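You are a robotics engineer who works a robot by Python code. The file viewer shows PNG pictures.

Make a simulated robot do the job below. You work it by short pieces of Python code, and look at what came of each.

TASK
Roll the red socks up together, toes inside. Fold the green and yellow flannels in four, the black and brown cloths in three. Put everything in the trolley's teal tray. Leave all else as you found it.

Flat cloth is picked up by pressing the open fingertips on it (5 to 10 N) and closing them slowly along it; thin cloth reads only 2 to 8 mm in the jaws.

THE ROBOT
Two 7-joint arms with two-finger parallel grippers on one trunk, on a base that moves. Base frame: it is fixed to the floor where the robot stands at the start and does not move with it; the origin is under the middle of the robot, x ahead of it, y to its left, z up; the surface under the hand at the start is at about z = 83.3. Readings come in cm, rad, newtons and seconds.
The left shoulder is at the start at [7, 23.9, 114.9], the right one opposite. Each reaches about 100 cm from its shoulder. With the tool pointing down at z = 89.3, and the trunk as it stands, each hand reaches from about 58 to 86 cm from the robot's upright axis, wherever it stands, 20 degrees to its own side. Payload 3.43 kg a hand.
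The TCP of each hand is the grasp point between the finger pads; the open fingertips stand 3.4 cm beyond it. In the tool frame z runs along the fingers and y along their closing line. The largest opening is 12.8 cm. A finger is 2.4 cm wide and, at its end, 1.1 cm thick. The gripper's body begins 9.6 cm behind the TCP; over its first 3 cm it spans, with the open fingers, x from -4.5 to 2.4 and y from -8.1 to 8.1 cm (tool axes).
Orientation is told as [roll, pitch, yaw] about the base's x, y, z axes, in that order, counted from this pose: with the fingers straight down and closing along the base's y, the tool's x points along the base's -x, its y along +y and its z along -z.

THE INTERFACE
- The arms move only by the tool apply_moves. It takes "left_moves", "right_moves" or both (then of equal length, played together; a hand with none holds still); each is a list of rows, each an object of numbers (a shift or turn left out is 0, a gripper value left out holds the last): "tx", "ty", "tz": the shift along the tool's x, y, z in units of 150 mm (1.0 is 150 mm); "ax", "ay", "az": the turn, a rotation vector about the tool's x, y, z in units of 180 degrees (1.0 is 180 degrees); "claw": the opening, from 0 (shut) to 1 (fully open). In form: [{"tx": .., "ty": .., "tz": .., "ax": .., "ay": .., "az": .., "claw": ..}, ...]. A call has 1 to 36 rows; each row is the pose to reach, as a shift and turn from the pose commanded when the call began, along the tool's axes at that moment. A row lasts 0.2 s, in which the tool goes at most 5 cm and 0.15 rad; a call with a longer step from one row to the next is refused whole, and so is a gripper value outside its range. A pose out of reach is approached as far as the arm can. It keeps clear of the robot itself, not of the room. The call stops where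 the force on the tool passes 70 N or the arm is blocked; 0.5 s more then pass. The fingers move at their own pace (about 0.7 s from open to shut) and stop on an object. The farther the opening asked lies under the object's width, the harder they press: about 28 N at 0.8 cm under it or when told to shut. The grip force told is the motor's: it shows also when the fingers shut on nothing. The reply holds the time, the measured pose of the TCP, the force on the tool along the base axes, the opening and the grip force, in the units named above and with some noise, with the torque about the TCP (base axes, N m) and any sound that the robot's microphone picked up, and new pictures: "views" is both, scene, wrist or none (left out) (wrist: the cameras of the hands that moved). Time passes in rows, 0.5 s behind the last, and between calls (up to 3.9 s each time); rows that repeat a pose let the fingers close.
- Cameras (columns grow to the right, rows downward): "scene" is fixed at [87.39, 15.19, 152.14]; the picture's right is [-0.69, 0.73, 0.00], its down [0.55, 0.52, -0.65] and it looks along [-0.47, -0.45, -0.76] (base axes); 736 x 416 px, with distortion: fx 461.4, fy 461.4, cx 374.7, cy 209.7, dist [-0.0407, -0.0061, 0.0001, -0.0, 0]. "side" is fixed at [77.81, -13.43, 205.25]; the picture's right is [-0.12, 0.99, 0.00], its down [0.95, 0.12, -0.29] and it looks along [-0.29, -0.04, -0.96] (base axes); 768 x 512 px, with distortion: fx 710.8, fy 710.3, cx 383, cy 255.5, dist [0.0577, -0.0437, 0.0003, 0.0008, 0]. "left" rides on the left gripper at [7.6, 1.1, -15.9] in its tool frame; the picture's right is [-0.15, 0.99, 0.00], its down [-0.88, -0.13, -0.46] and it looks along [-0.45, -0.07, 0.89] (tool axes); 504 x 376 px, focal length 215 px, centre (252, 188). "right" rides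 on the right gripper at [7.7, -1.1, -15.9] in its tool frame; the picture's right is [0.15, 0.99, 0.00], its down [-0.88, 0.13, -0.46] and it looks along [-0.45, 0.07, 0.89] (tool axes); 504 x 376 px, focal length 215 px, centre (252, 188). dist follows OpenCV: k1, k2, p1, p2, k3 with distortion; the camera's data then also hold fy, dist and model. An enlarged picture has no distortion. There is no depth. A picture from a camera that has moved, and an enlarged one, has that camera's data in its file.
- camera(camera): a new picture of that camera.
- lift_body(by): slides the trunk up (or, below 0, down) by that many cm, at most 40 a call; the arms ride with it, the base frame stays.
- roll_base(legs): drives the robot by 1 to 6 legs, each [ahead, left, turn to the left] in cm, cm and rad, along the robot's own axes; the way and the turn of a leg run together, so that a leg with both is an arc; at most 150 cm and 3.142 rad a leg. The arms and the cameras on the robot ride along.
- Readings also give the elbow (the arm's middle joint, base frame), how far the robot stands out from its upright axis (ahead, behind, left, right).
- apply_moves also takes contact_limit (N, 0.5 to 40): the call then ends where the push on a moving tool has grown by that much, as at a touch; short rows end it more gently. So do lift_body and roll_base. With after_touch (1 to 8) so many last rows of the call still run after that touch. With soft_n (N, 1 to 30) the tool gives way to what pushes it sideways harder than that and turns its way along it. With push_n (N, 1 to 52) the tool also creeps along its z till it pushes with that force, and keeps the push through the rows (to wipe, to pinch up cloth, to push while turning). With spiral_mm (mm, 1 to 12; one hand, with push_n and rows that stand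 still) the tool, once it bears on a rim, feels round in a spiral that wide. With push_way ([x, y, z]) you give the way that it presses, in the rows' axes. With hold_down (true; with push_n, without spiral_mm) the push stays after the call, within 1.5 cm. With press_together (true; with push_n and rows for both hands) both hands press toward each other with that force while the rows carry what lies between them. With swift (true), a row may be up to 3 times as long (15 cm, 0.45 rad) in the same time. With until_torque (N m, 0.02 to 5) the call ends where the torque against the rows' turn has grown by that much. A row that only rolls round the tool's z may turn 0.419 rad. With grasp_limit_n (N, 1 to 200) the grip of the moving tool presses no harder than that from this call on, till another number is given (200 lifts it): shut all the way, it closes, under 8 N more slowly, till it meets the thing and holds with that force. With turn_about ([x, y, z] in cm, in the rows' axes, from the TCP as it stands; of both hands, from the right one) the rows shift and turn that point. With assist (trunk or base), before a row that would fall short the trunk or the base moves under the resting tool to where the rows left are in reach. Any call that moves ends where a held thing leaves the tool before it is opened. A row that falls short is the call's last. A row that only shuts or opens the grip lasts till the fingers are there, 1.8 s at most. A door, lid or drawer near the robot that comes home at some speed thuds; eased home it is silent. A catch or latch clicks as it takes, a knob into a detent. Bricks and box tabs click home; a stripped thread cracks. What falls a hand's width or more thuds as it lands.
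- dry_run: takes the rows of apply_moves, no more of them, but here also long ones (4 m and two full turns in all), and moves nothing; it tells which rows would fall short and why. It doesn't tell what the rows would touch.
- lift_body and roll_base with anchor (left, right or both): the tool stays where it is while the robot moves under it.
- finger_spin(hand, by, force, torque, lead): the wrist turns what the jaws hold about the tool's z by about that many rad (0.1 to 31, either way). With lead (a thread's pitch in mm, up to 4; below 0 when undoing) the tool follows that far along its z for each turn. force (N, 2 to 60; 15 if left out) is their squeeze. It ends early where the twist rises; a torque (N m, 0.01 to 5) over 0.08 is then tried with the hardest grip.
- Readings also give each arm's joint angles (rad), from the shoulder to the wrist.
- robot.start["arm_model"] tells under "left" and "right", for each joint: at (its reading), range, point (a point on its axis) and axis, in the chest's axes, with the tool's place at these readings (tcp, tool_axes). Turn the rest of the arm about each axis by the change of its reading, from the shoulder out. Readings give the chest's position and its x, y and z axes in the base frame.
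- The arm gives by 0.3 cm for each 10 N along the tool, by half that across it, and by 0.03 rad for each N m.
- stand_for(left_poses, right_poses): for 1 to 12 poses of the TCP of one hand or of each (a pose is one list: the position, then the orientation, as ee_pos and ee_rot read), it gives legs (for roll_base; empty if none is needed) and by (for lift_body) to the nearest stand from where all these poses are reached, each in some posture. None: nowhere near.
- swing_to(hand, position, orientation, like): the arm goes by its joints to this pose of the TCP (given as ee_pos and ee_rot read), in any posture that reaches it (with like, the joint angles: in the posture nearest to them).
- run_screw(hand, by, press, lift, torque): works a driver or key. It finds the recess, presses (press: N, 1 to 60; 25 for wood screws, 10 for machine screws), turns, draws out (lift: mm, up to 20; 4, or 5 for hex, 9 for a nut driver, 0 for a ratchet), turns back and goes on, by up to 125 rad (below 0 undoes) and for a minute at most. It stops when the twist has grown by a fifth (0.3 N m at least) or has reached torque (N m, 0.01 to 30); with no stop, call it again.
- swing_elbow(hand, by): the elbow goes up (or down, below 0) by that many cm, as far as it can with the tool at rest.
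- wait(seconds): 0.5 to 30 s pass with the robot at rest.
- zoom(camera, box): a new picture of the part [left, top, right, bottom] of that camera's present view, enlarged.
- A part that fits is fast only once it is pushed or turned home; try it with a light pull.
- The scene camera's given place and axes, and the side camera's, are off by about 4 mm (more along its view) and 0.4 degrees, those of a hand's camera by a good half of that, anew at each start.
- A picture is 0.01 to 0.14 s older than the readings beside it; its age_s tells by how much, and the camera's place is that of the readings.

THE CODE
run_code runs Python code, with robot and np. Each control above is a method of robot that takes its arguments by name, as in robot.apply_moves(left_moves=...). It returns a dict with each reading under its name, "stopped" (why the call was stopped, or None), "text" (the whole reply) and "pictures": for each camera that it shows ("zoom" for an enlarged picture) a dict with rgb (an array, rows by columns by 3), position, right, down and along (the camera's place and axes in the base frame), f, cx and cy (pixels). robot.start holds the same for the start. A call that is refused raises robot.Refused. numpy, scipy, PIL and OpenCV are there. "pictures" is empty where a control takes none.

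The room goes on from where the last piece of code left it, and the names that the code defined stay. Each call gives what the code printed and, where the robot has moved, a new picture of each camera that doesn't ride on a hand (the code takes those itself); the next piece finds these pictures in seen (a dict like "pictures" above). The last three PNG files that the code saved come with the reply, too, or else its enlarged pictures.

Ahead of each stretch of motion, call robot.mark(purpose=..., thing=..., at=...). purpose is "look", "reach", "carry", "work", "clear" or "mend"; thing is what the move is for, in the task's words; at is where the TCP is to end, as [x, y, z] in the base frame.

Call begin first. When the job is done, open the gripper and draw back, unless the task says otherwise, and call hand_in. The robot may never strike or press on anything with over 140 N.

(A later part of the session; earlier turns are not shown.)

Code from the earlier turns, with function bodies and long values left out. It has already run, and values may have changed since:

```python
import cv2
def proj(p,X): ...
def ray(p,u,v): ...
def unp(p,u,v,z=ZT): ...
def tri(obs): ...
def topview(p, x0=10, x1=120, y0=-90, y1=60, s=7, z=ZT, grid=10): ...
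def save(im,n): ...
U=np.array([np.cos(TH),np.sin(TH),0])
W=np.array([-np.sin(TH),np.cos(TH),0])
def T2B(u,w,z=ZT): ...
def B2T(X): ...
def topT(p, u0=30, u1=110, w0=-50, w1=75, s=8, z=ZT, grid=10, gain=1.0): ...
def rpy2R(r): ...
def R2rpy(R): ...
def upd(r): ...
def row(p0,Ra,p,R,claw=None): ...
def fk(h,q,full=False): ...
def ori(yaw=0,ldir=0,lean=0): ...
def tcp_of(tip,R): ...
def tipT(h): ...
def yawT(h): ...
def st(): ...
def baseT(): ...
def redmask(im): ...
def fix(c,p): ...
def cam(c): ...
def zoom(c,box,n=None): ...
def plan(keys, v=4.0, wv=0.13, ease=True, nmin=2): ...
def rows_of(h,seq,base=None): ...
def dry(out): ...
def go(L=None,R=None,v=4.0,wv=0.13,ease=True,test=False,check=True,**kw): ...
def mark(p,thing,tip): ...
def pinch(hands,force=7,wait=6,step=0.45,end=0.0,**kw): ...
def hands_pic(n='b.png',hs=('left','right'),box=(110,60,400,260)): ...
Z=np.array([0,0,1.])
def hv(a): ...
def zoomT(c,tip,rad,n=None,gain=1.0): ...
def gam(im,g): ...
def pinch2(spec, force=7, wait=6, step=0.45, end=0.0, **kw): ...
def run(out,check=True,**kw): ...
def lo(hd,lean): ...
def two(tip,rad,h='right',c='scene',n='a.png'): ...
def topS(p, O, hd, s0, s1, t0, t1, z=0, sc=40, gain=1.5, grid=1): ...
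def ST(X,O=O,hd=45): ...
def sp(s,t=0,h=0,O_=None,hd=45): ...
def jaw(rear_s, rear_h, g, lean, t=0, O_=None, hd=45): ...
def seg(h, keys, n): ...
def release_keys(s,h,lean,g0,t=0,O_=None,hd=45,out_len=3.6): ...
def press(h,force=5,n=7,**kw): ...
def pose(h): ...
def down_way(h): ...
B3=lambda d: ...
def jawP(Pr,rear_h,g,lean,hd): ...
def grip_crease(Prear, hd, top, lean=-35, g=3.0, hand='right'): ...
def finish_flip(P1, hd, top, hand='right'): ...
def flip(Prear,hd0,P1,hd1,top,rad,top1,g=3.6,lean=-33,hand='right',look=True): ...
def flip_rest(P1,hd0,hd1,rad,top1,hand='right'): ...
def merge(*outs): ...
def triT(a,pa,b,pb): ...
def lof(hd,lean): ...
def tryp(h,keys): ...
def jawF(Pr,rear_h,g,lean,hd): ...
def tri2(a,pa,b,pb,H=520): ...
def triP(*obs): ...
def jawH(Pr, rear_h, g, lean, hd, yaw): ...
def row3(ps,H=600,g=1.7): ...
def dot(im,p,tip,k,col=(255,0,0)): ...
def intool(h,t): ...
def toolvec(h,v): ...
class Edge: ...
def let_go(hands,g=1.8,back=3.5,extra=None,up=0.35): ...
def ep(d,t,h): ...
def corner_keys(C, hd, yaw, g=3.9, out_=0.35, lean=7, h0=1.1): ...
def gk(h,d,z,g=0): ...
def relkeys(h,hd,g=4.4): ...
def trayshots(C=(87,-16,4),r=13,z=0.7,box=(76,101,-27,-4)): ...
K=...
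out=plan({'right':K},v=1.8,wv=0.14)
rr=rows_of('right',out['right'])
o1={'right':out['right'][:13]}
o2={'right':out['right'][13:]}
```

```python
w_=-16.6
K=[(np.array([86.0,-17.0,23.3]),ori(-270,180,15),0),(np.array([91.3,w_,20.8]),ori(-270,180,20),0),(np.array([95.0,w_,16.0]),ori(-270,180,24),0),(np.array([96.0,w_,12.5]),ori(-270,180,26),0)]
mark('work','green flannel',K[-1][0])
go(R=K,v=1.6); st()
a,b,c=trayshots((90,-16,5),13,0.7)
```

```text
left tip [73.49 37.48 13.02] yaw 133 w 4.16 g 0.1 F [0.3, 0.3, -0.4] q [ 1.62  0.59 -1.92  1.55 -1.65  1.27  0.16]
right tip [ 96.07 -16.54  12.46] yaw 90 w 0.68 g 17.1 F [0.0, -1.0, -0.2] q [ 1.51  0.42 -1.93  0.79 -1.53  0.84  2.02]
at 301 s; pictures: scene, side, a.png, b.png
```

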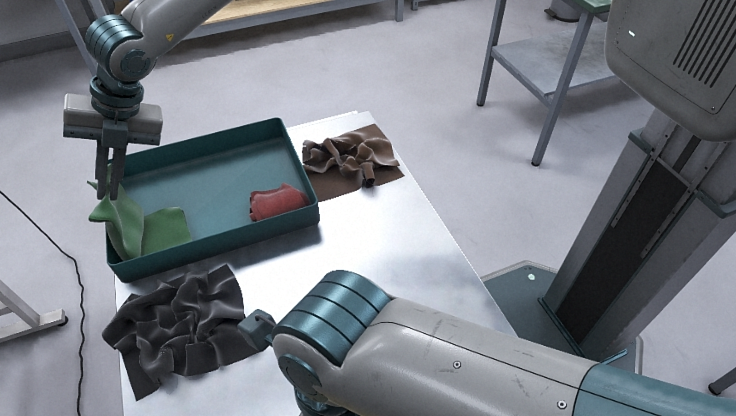

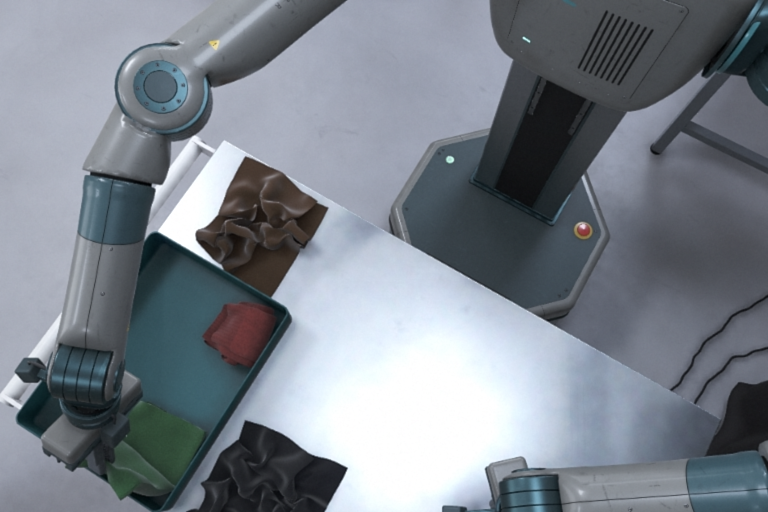

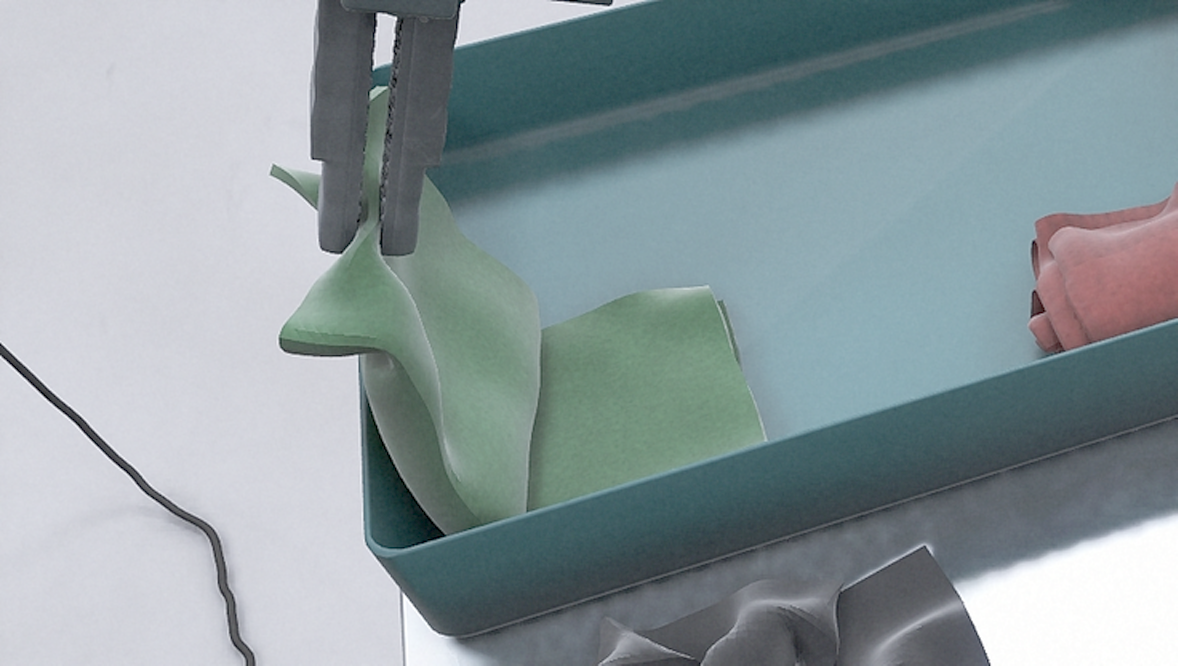

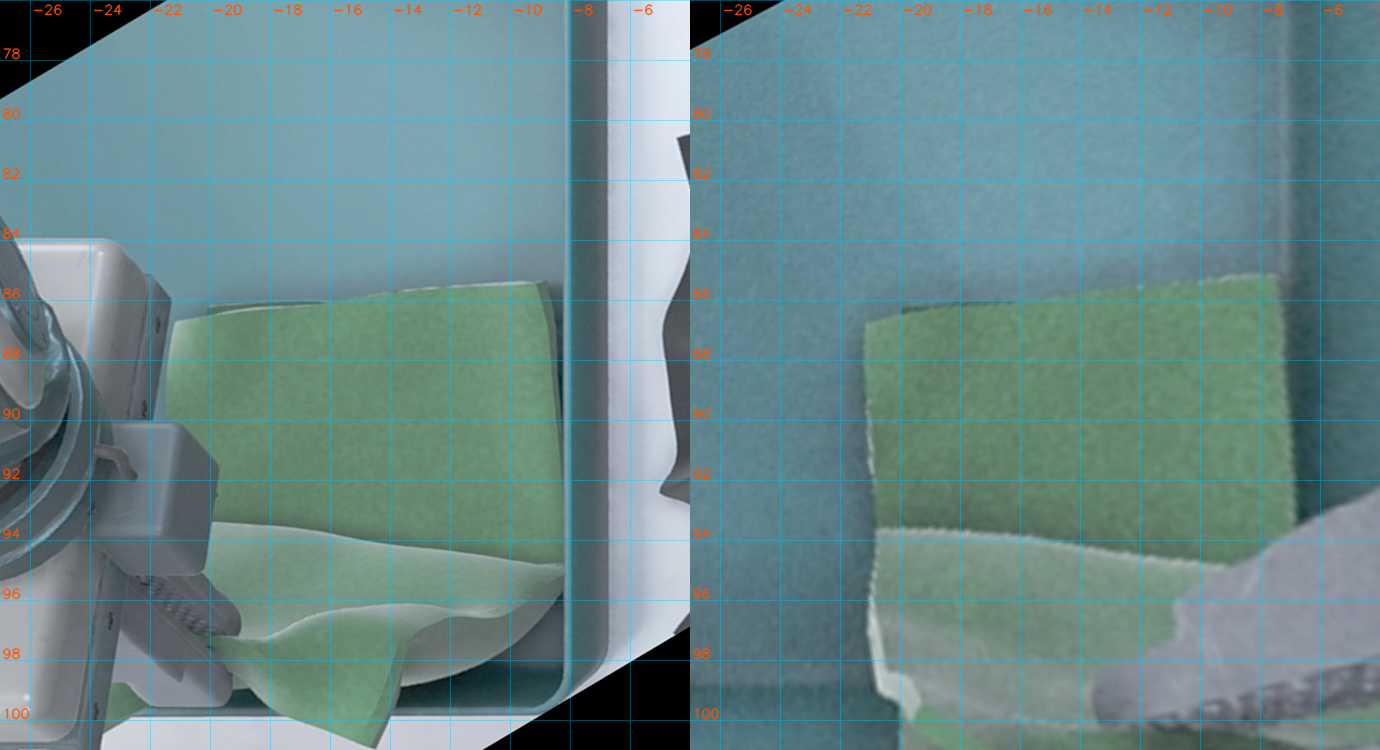

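```python
K=[(np.array([98.6,-15.8,12.3]),ori(-270,180,29),0),(np.array([99.8,-15.3,10.3]),ori(-270,180,31),0)]
mark('work','green flannel',K[-1][0])
go(R=K,v=1.3); st()
a,b,c=trayshots((92,-16,5),13,0.7,(78,103,-27,-4))
```

```text
left tip [73.47 37.48 13.02] yaw 133 w 4.16 g 0.1 F [-0.3, 0.4, -0.4] q [ 1.62  0.59 -1.92  1.55 -1.65  1.27  0.16]
right tip [ 99.79 -15.41  10.4 ] yaw 90 w 0.68 g 16.4 F [-0.2, -1.2, -0.1] q [ 1.43  0.31 -1.89  0.57 -1.52  0.74  1.92]
at 304 s; pictures: scene, side, a.png, b.png
```

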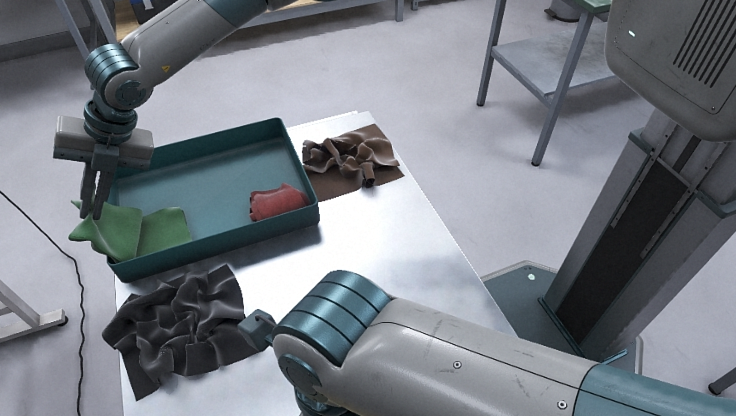

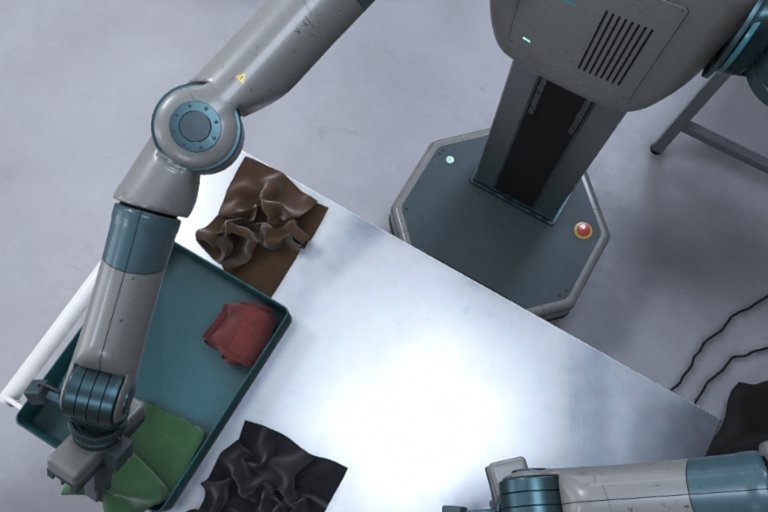

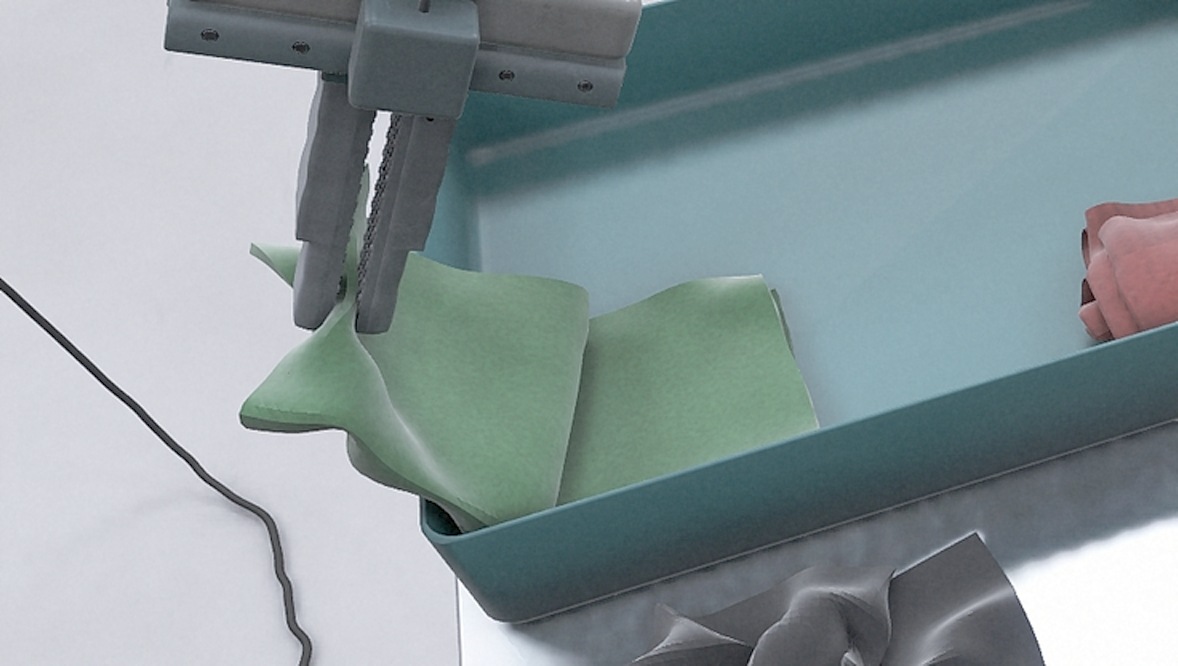

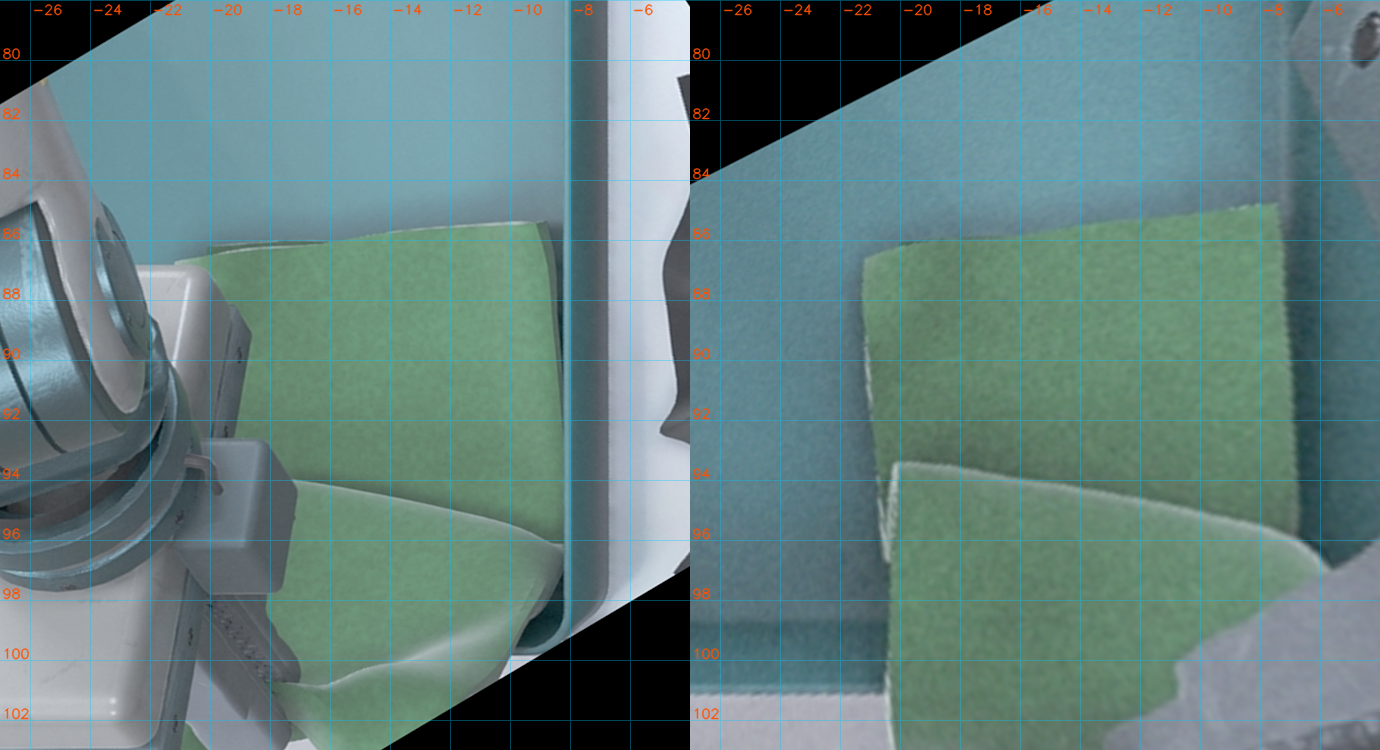

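```python
K=[(np.array([96.0,-15.2,10.3]),ori(-268,181,31),0),(np.array([92.3,-15.1,8.3]),ori(-267,183,35),0),(np.array([89.8,-15.1,5.2]),ori(-266,184,39),0),(np.array([89.0,-15.1,3.0]),ori(-266,184,41),0)]
mark('work','green flannel',K[-1][0])
go(R=K,v=1.6); st()
a,b,c=trayshots((91,-16,2),11,1.5,(78,103,-27,-4))
```

```text
left tip [73.47 37.46 13.03] yaw 133 w 4.16 g 0.0 F [-0.1, 0.4, -0.4] q [ 1.62  0.59 -1.92  1.54 -1.65  1.26  0.16]
right tip [ 88.79 -15.06   3.09] yaw 94 w 0.65 g 16.2 F [0.0, -2.1, 2.4] q [ 1.28  0.66 -1.82  1.32 -2.44  0.64  2.72]
at 307 s; pictures: scene, side, a.png, b.png
```

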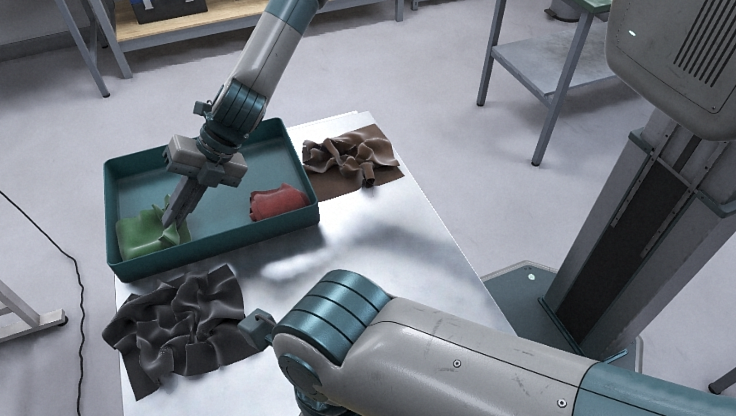

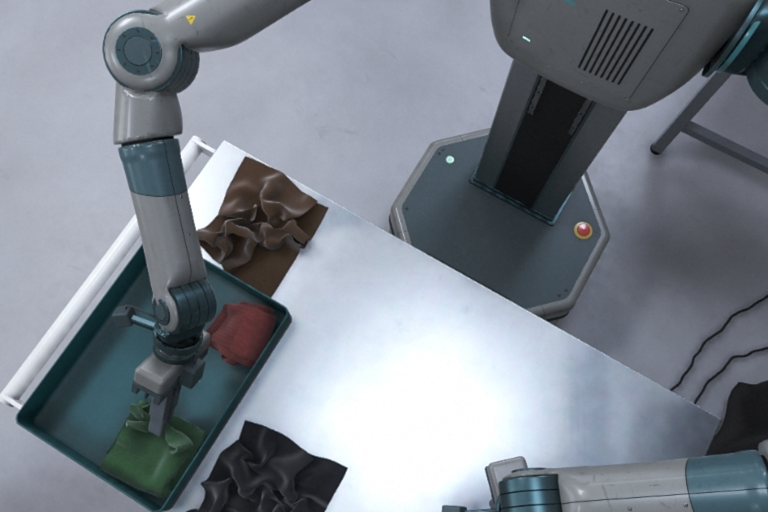

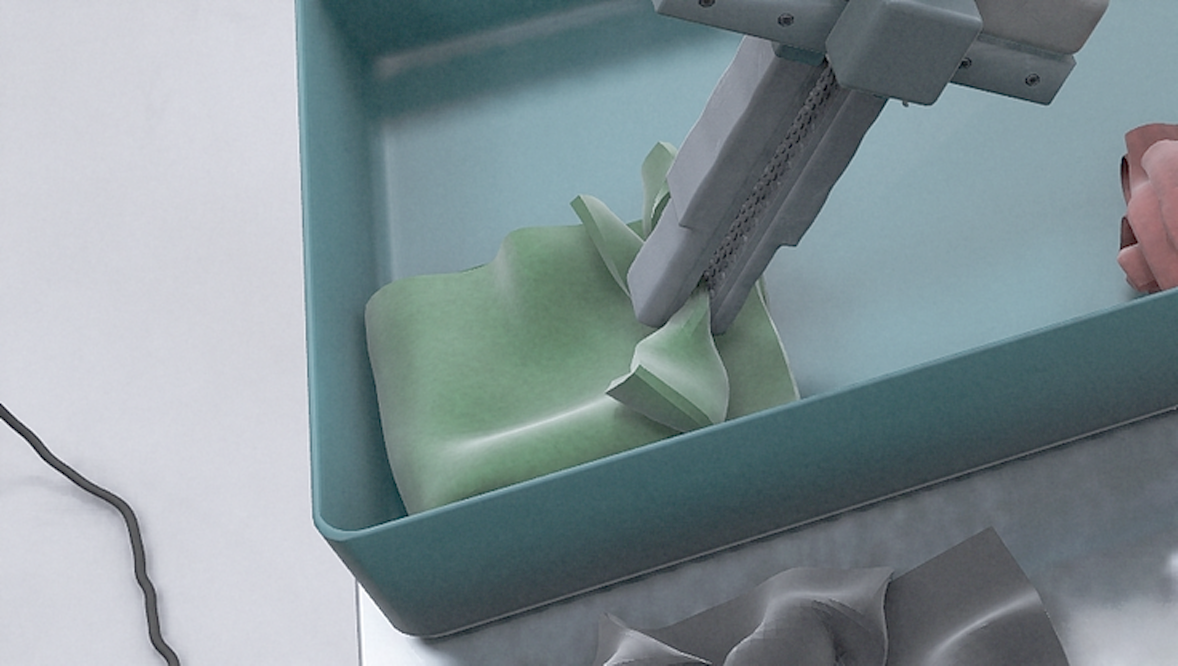

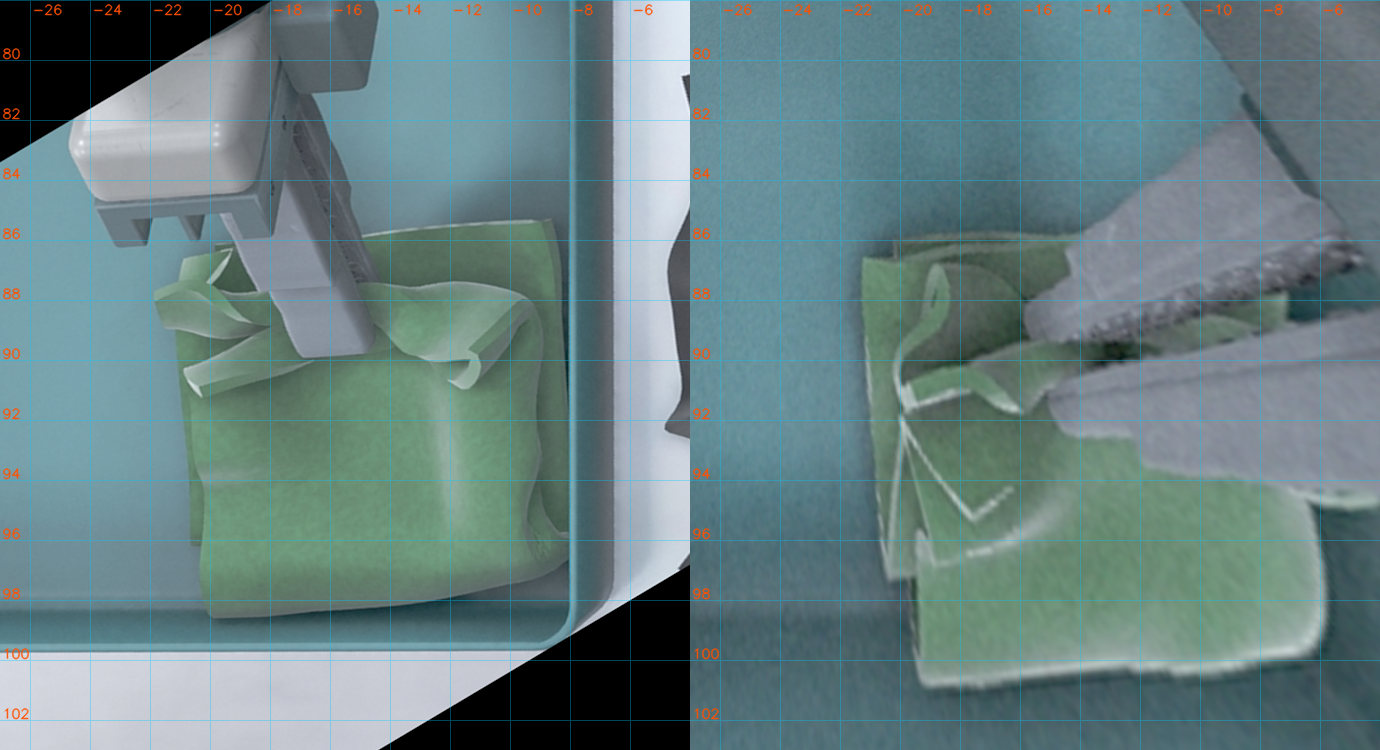

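```python
t=tipT('right'); R_=pose('right')[1]; hd=184
far=np.array([89.05,-15.06,0]); 
def jw(far,fh,g,lean,yaw=-266,hd=184):
    a=np.radians(lean); return (np.array([far[0],far[1],0])+g/2*np.cos(a)*hv(hd)+(fh-g/2*np.sin(a))*Z,ori(yaw,hd,lean),g)
keys=[(t,R_,0.6),jw(far,3.5,2.0,36),jw(far+0.4*hv(184),3.5,3.6,29),jw(far+1.6*hv(184),3.2,3.6,27),jw(far+3.6*hv(184),3.0,3.6,27)]
out={'right':seg('right',keys,[2,2,2,2])}
mark('clear','green flannel',keys[-1][0])
run(out); st()
a,b,c=trayshots((91,-16,2),11,1.5,(78,103,-27,-4))
```

```text
left tip [73.48 37.45 13.02] yaw 133 w 4.16 g 0.0 F [-0.1, 0.7, -0.5] q [ 1.62  0.59 -1.92  1.54 -1.65  1.26  0.16]
right tip [ 84.04 -15.38   2.07] yaw 94 w 3.65 g 0.1 F [0.1, -0.8, 0.1] q [ 1.38  0.66 -1.91  1.34 -2.06  0.75  2.49]
at 310 s; pictures: scene, side, a.png, b.png
```

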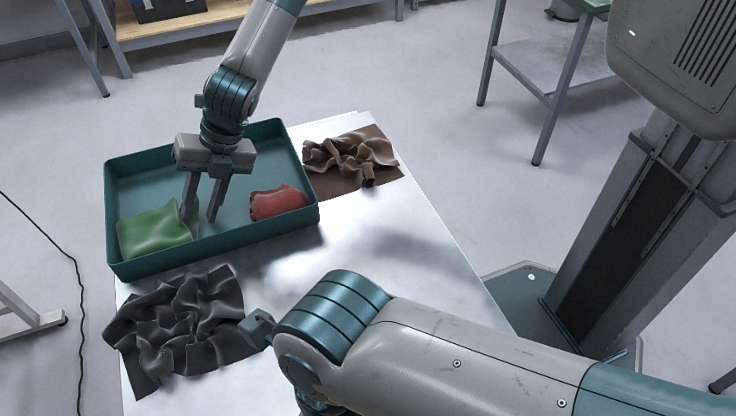

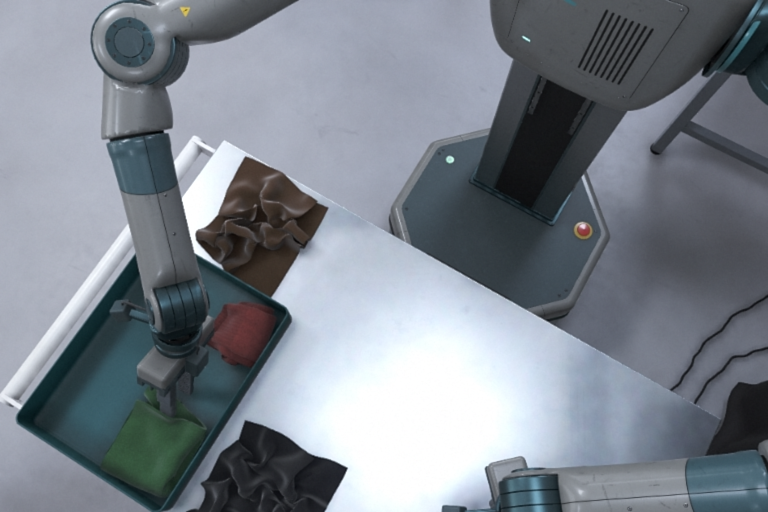

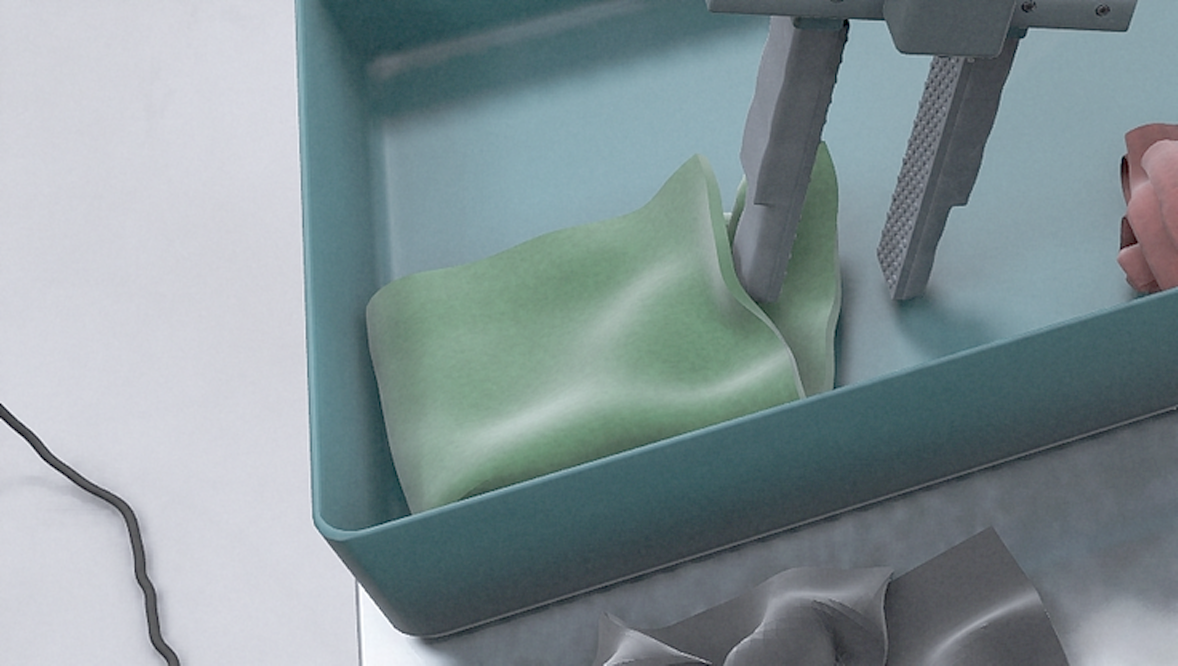

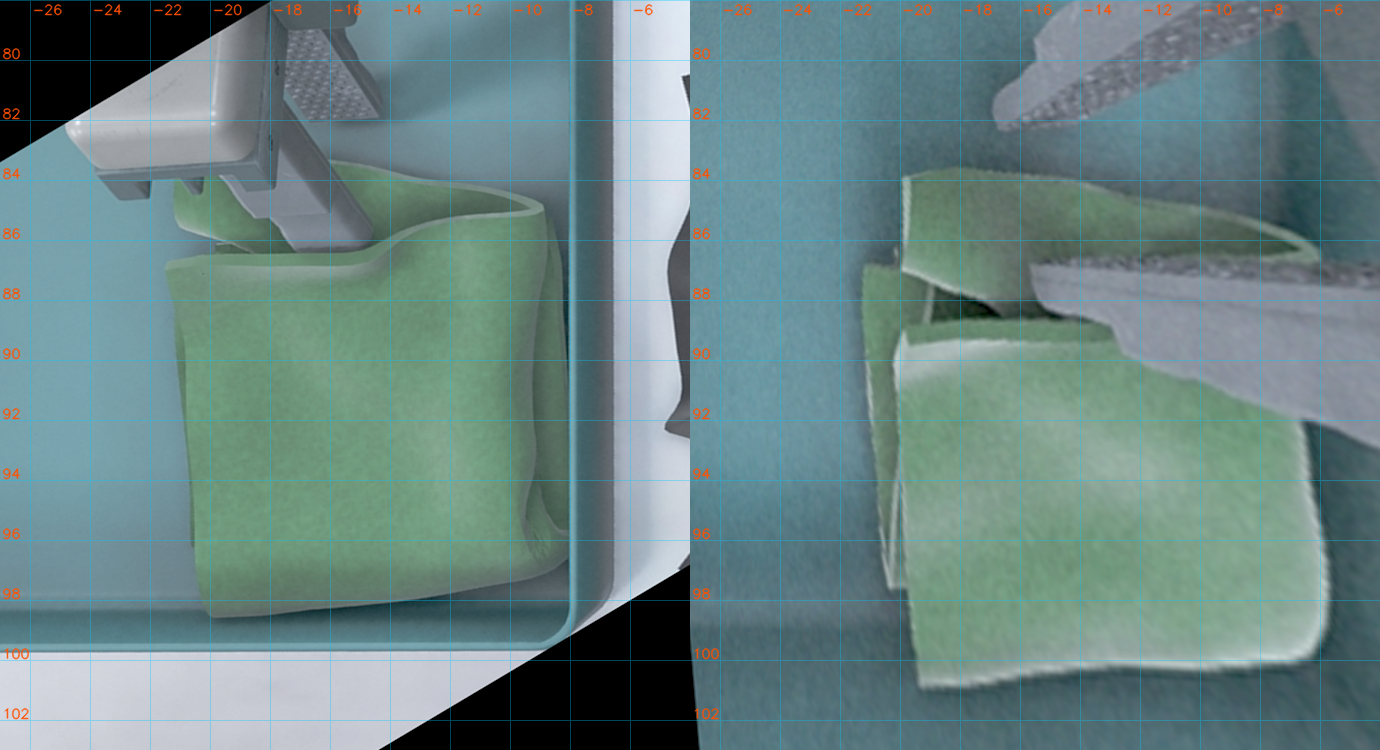

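```python
t=tipT('right')
K=[(t+np.array([-1.6,0,2.6]),None,3.6),(np.array([79.5,-14,11.]),ori(-255,184,18),3.9)]
mark('clear','green flannel',K[-1][0])
go(R=K,v=2.5); st()
a,b,c=trayshots((90,-16,2),11,1.5,(78,103,-27,-4))
```

```text
left tip [73.49 37.45 13.01] yaw 133 w 4.16 g 0.0 F [0.0, 0.6, -0.6] q [ 1.62  0.59 -1.92  1.54 -1.65  1.27  0.16]
right tip [ 79.54 -14.03  10.97] yaw 106 w 3.94 g 0.0 F [0.4, -0.4, -0.2] q [ 1.56  0.7  -1.92  1.51 -1.8   0.99  2.23]
at 312 s; pictures: scene, side, a.png, b.png
```

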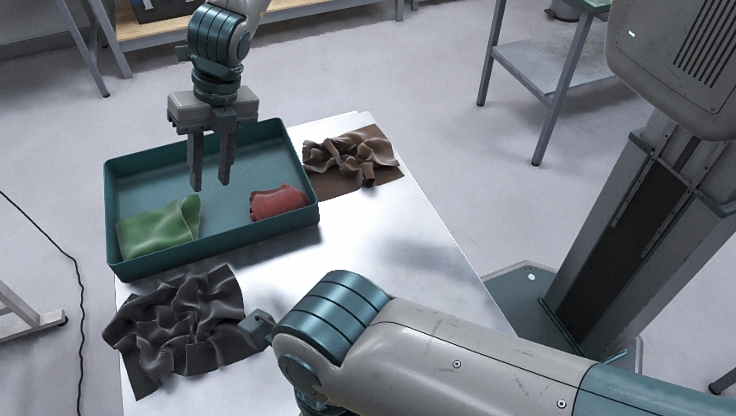

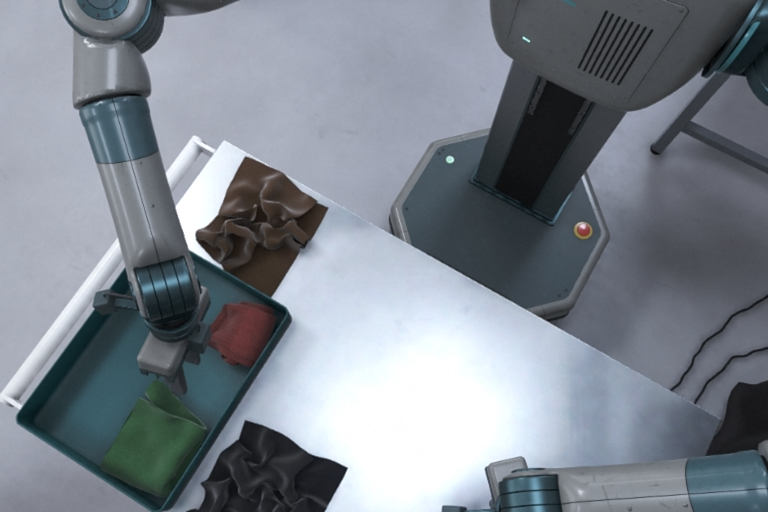

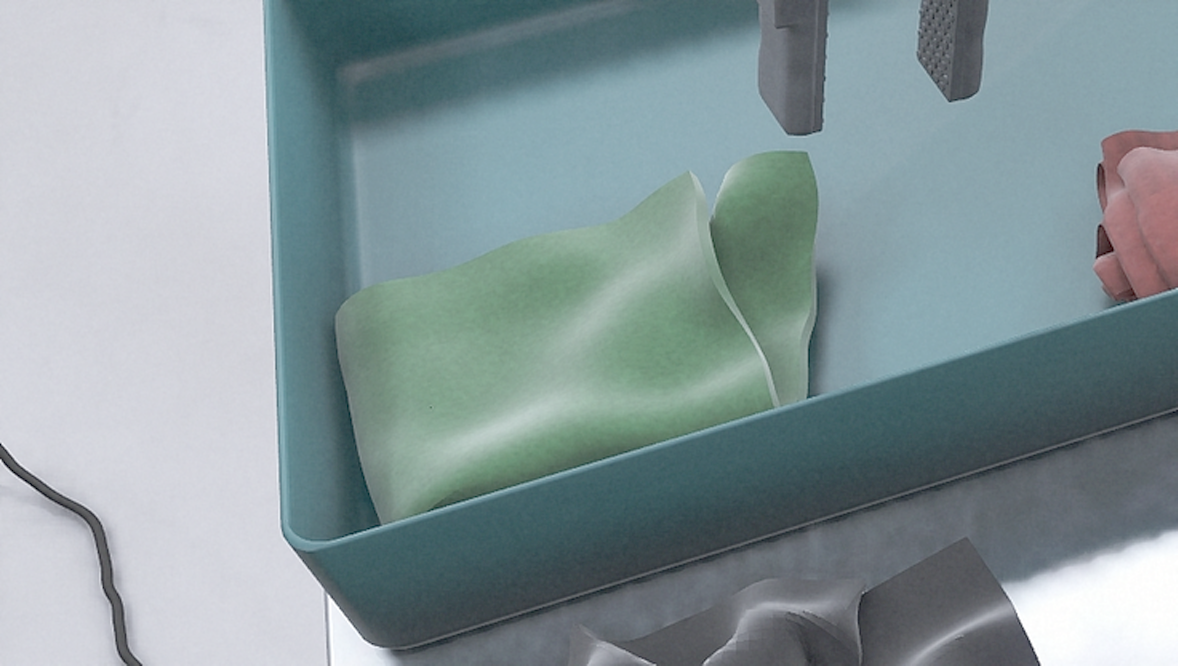

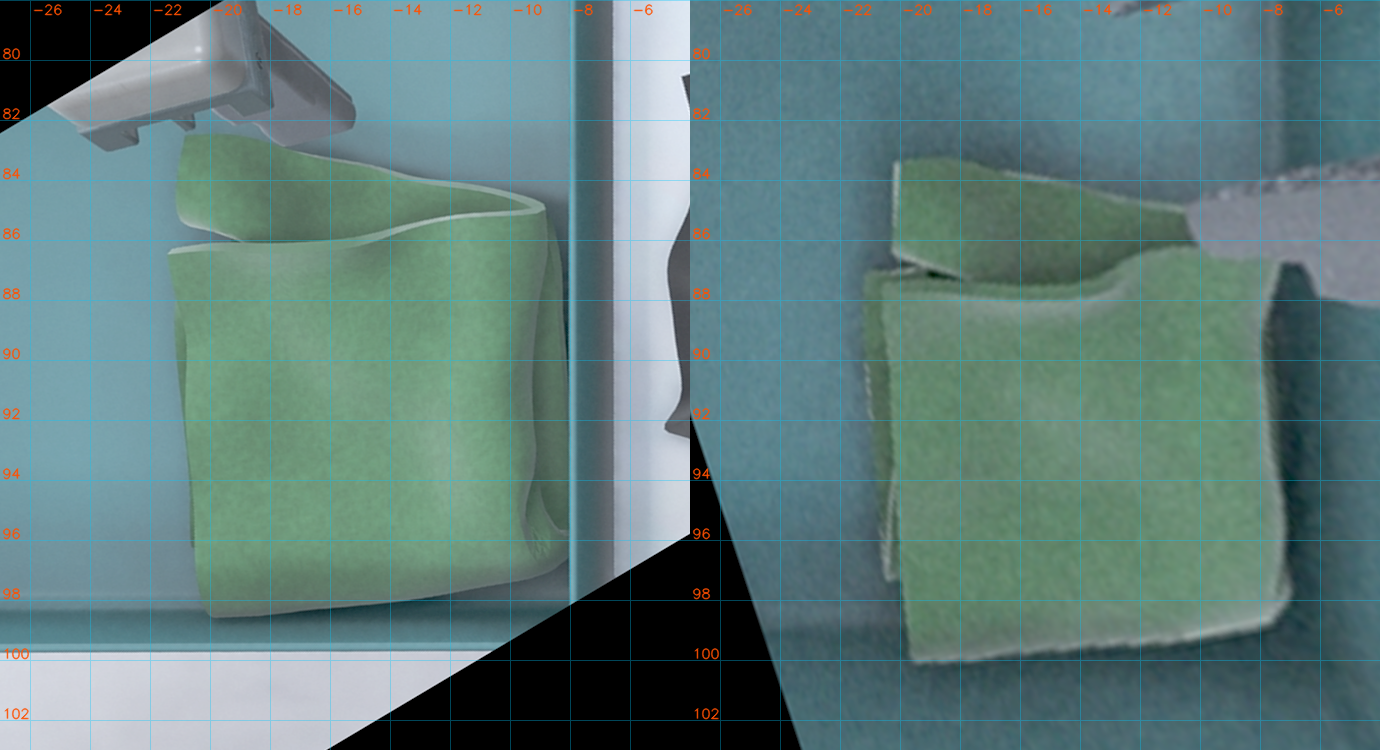

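```python
c=zoomT('right',np.array([90,-19,2.]),9); a=zoomT('scene',np.array([88,-17,2.]),8); b=zoomT('side',np.array([88,-17,2.]),9)
save(gam(cv2.resize(c['rgb'],None,fx=2.4,fy=2.4,interpolation=cv2.INTER_CUBIC),1.8),'a.png'); save(gam(cv2.resize(a['rgb'],None,fx=1.6,fy=1.6,interpolation=cv2.INTER_CUBIC),1.7),'b.png'); save(gam(cv2.resize(b['rgb'],None,fx=1.4,fy=1.4,interpolation=cv2.INTER_CUBIC),1.7),'c.png')
```

```text
at 312 s; pictures: a.png, b.png, c.png
```

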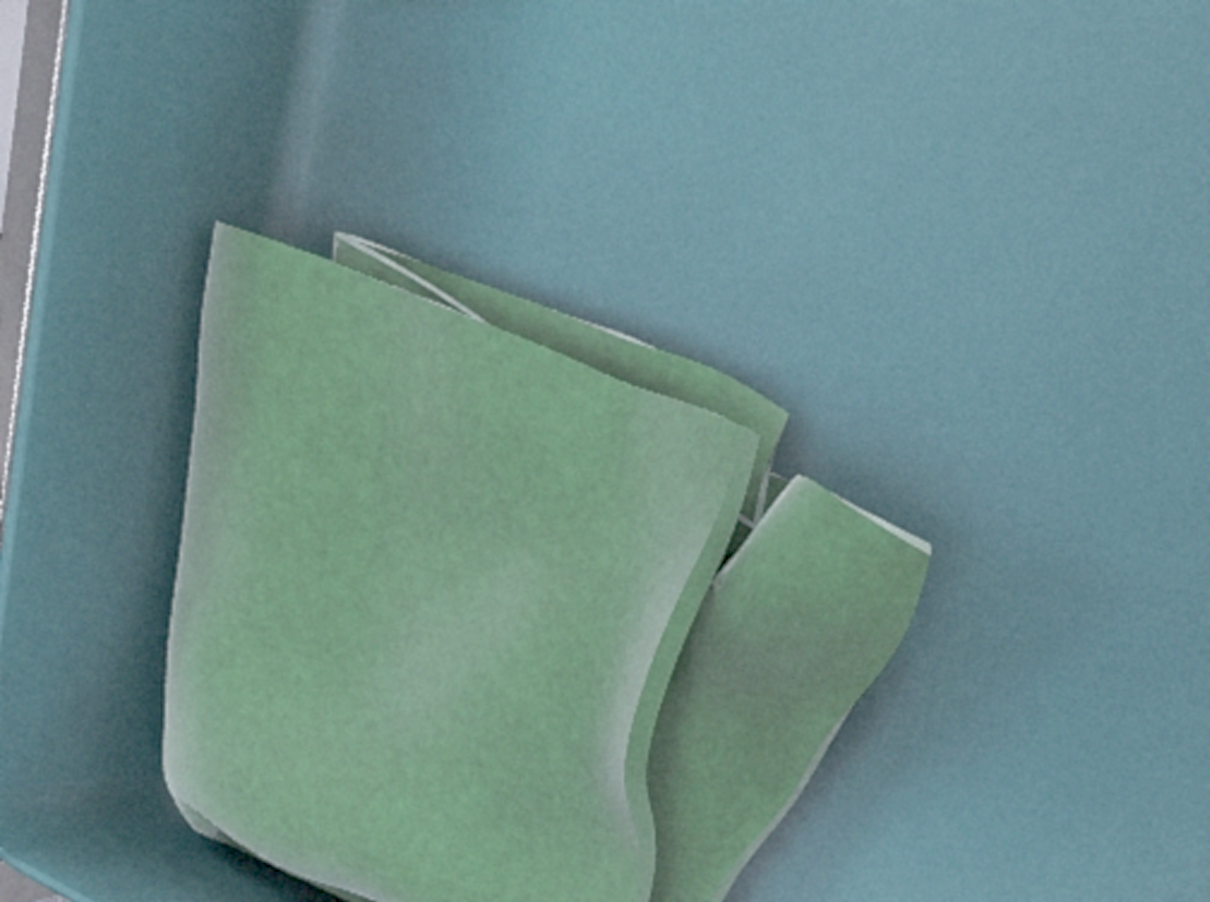

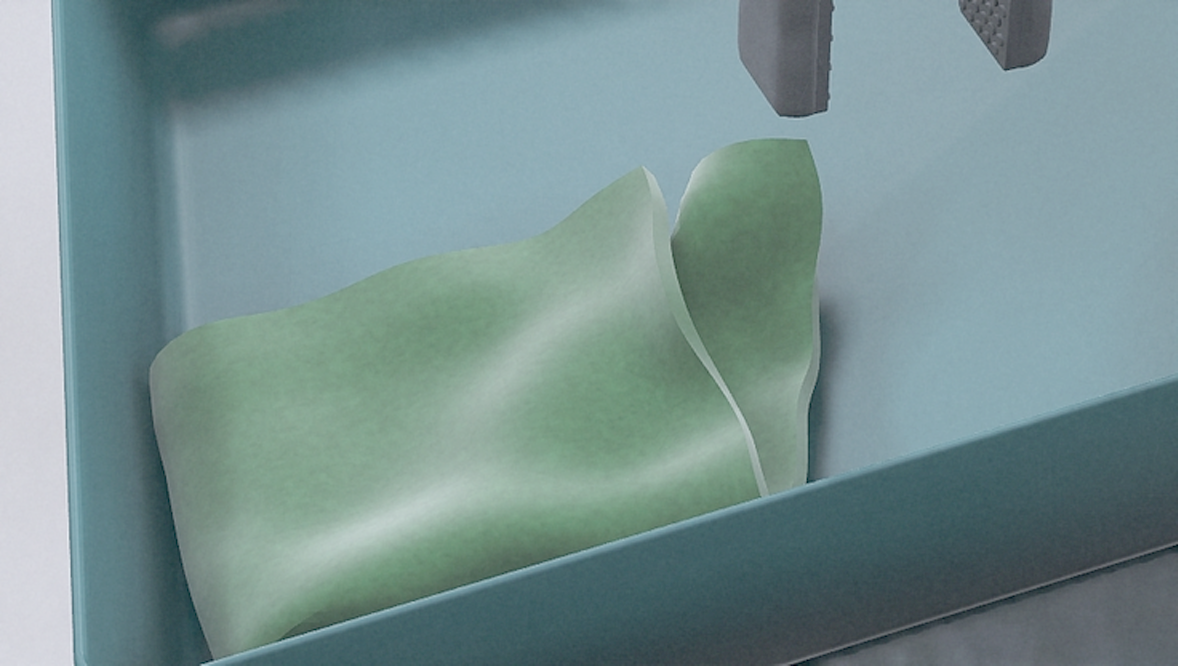

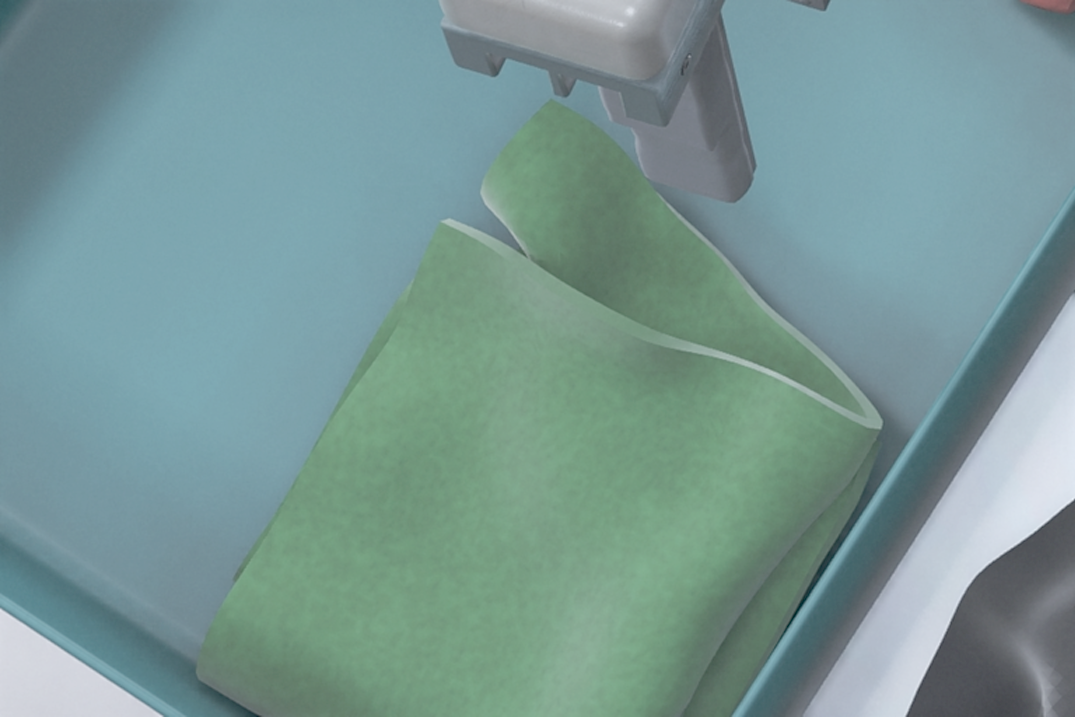

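```python
print('inner corner',triP((c,930,548,2.4),(a,806,140,1.6),(b,553,100,1.4)))
print('inner hump',triP((c,800,476,2.4),(a,700,160,1.6),(b,483,193,1.4)))
print('top corner',triP((c,758,432,2.4),(a,645,167,1.6),(b,445,220,1.4)))
print('outer loop',triP((c,217,222,2.4),(a,160,355,1.6),(b,198,668,1.4)))
print('inner loop',triP((c,336,235,2.4),(b,236,580,1.4)))
```

```text
inner corner (array([ 82.43, -20.12,   3.61]), array([0.44, 0.4 , 0.09]))
inner hump (array([ 85.05, -20.2 ,   3.88]), array([0.46, 0.54, 0.16]))
top corner (array([ 86.17, -20.58,   3.82]), array([0.37, 0.37, 0.06]))
outer loop (array([ 97.88, -19.55,   3.34]), array([0.48, 0.58, 0.19]))
inner loop (array([ 96.12, -20.27,   2.81]), array([0.22, 0.22]))
at 312 s; pictures: none, as the robot has not moved
```

```python
R_=ori(-256,194,42); zt=np.array([R_[:,2]@U,R_[:,2]@W,R_[2,2]])
tg=np.array([84.0,-17.4,2.15])
K=[(tg-4.5*zt,R_,2.5),(tg,R_,2.4)]
mark('mend','green flannel',tg)
go(R=K,v=[2.5,1.5]); st()
a,b=two(np.array([85,-17.5,2.5]),6)
```

```text
left tip [73.48 37.43 13.03] yaw 133 w 4.16 g 0.1 F [-0.6, 0.1, -0.5] q [ 1.62  0.58 -1.92  1.54 -1.65  1.26  0.16]
right tip [ 84.03 -17.49   2.16] yaw 104 w 2.54 g 0.1 F [-0.6, -0.9, -0.3] q [ 1.21  0.81 -1.76  1.45 -2.46  0.53  2.54]
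at 315 s; pictures: scene, side, a.png
```

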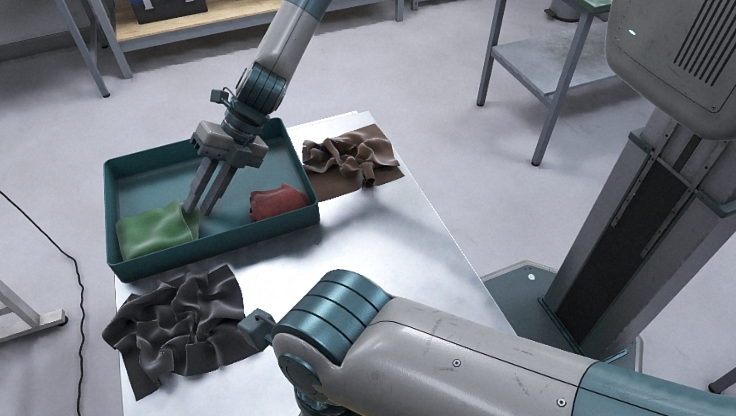

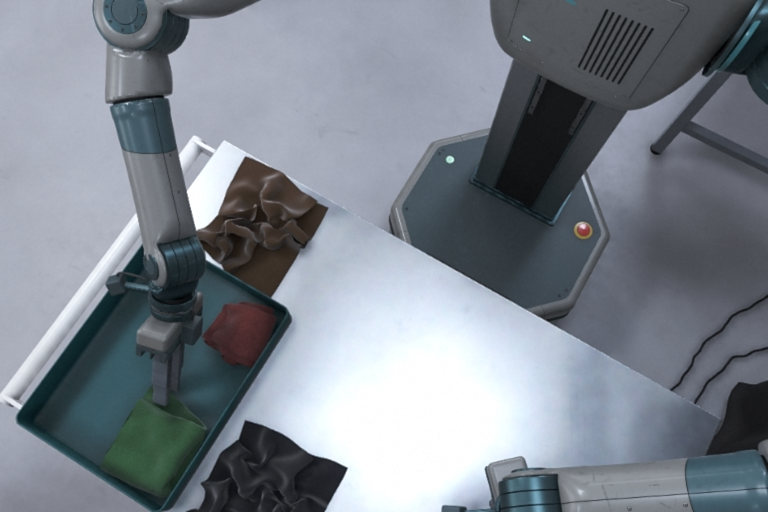

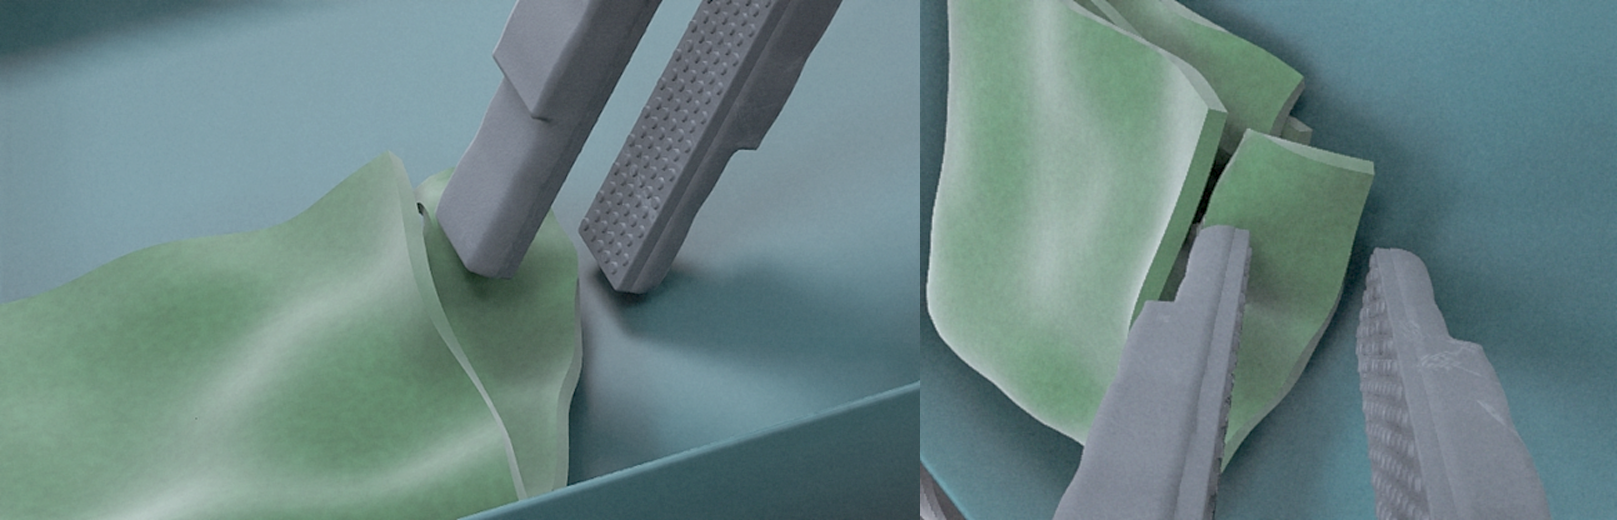

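```python
t=tipT('right'); R_=pose('right')[1]
keys=[(t,R_,2.4),(np.array([84.45,-17.35,1.65]),R_,1.2),(np.array([84.85,-17.25,1.6]),R_,0),(np.array([84.85,-17.25,1.6]),R_,0)]
mark('mend','green flannel',keys[-1][0])
run({'right':seg('right',keys,[3,3,1])}); st()
a,b=two(np.array([85,-17.5,2.5]),6)
```

```text
left tip [73.48 37.43 13.03] yaw 133 w 4.16 g 0.0 F [-0.5, 0.4, -0.6] q [ 1.62  0.58 -1.92  1.54 -1.65  1.26  0.16]
right tip [ 84.79 -17.23   1.6 ] yaw 104 w 0.3 g 14.1 F [-0.2, -1.1, 0.0] q [ 1.21  0.79 -1.76  1.41 -2.44  0.51  2.52]
at 316 s; pictures: scene, side, a.png
```

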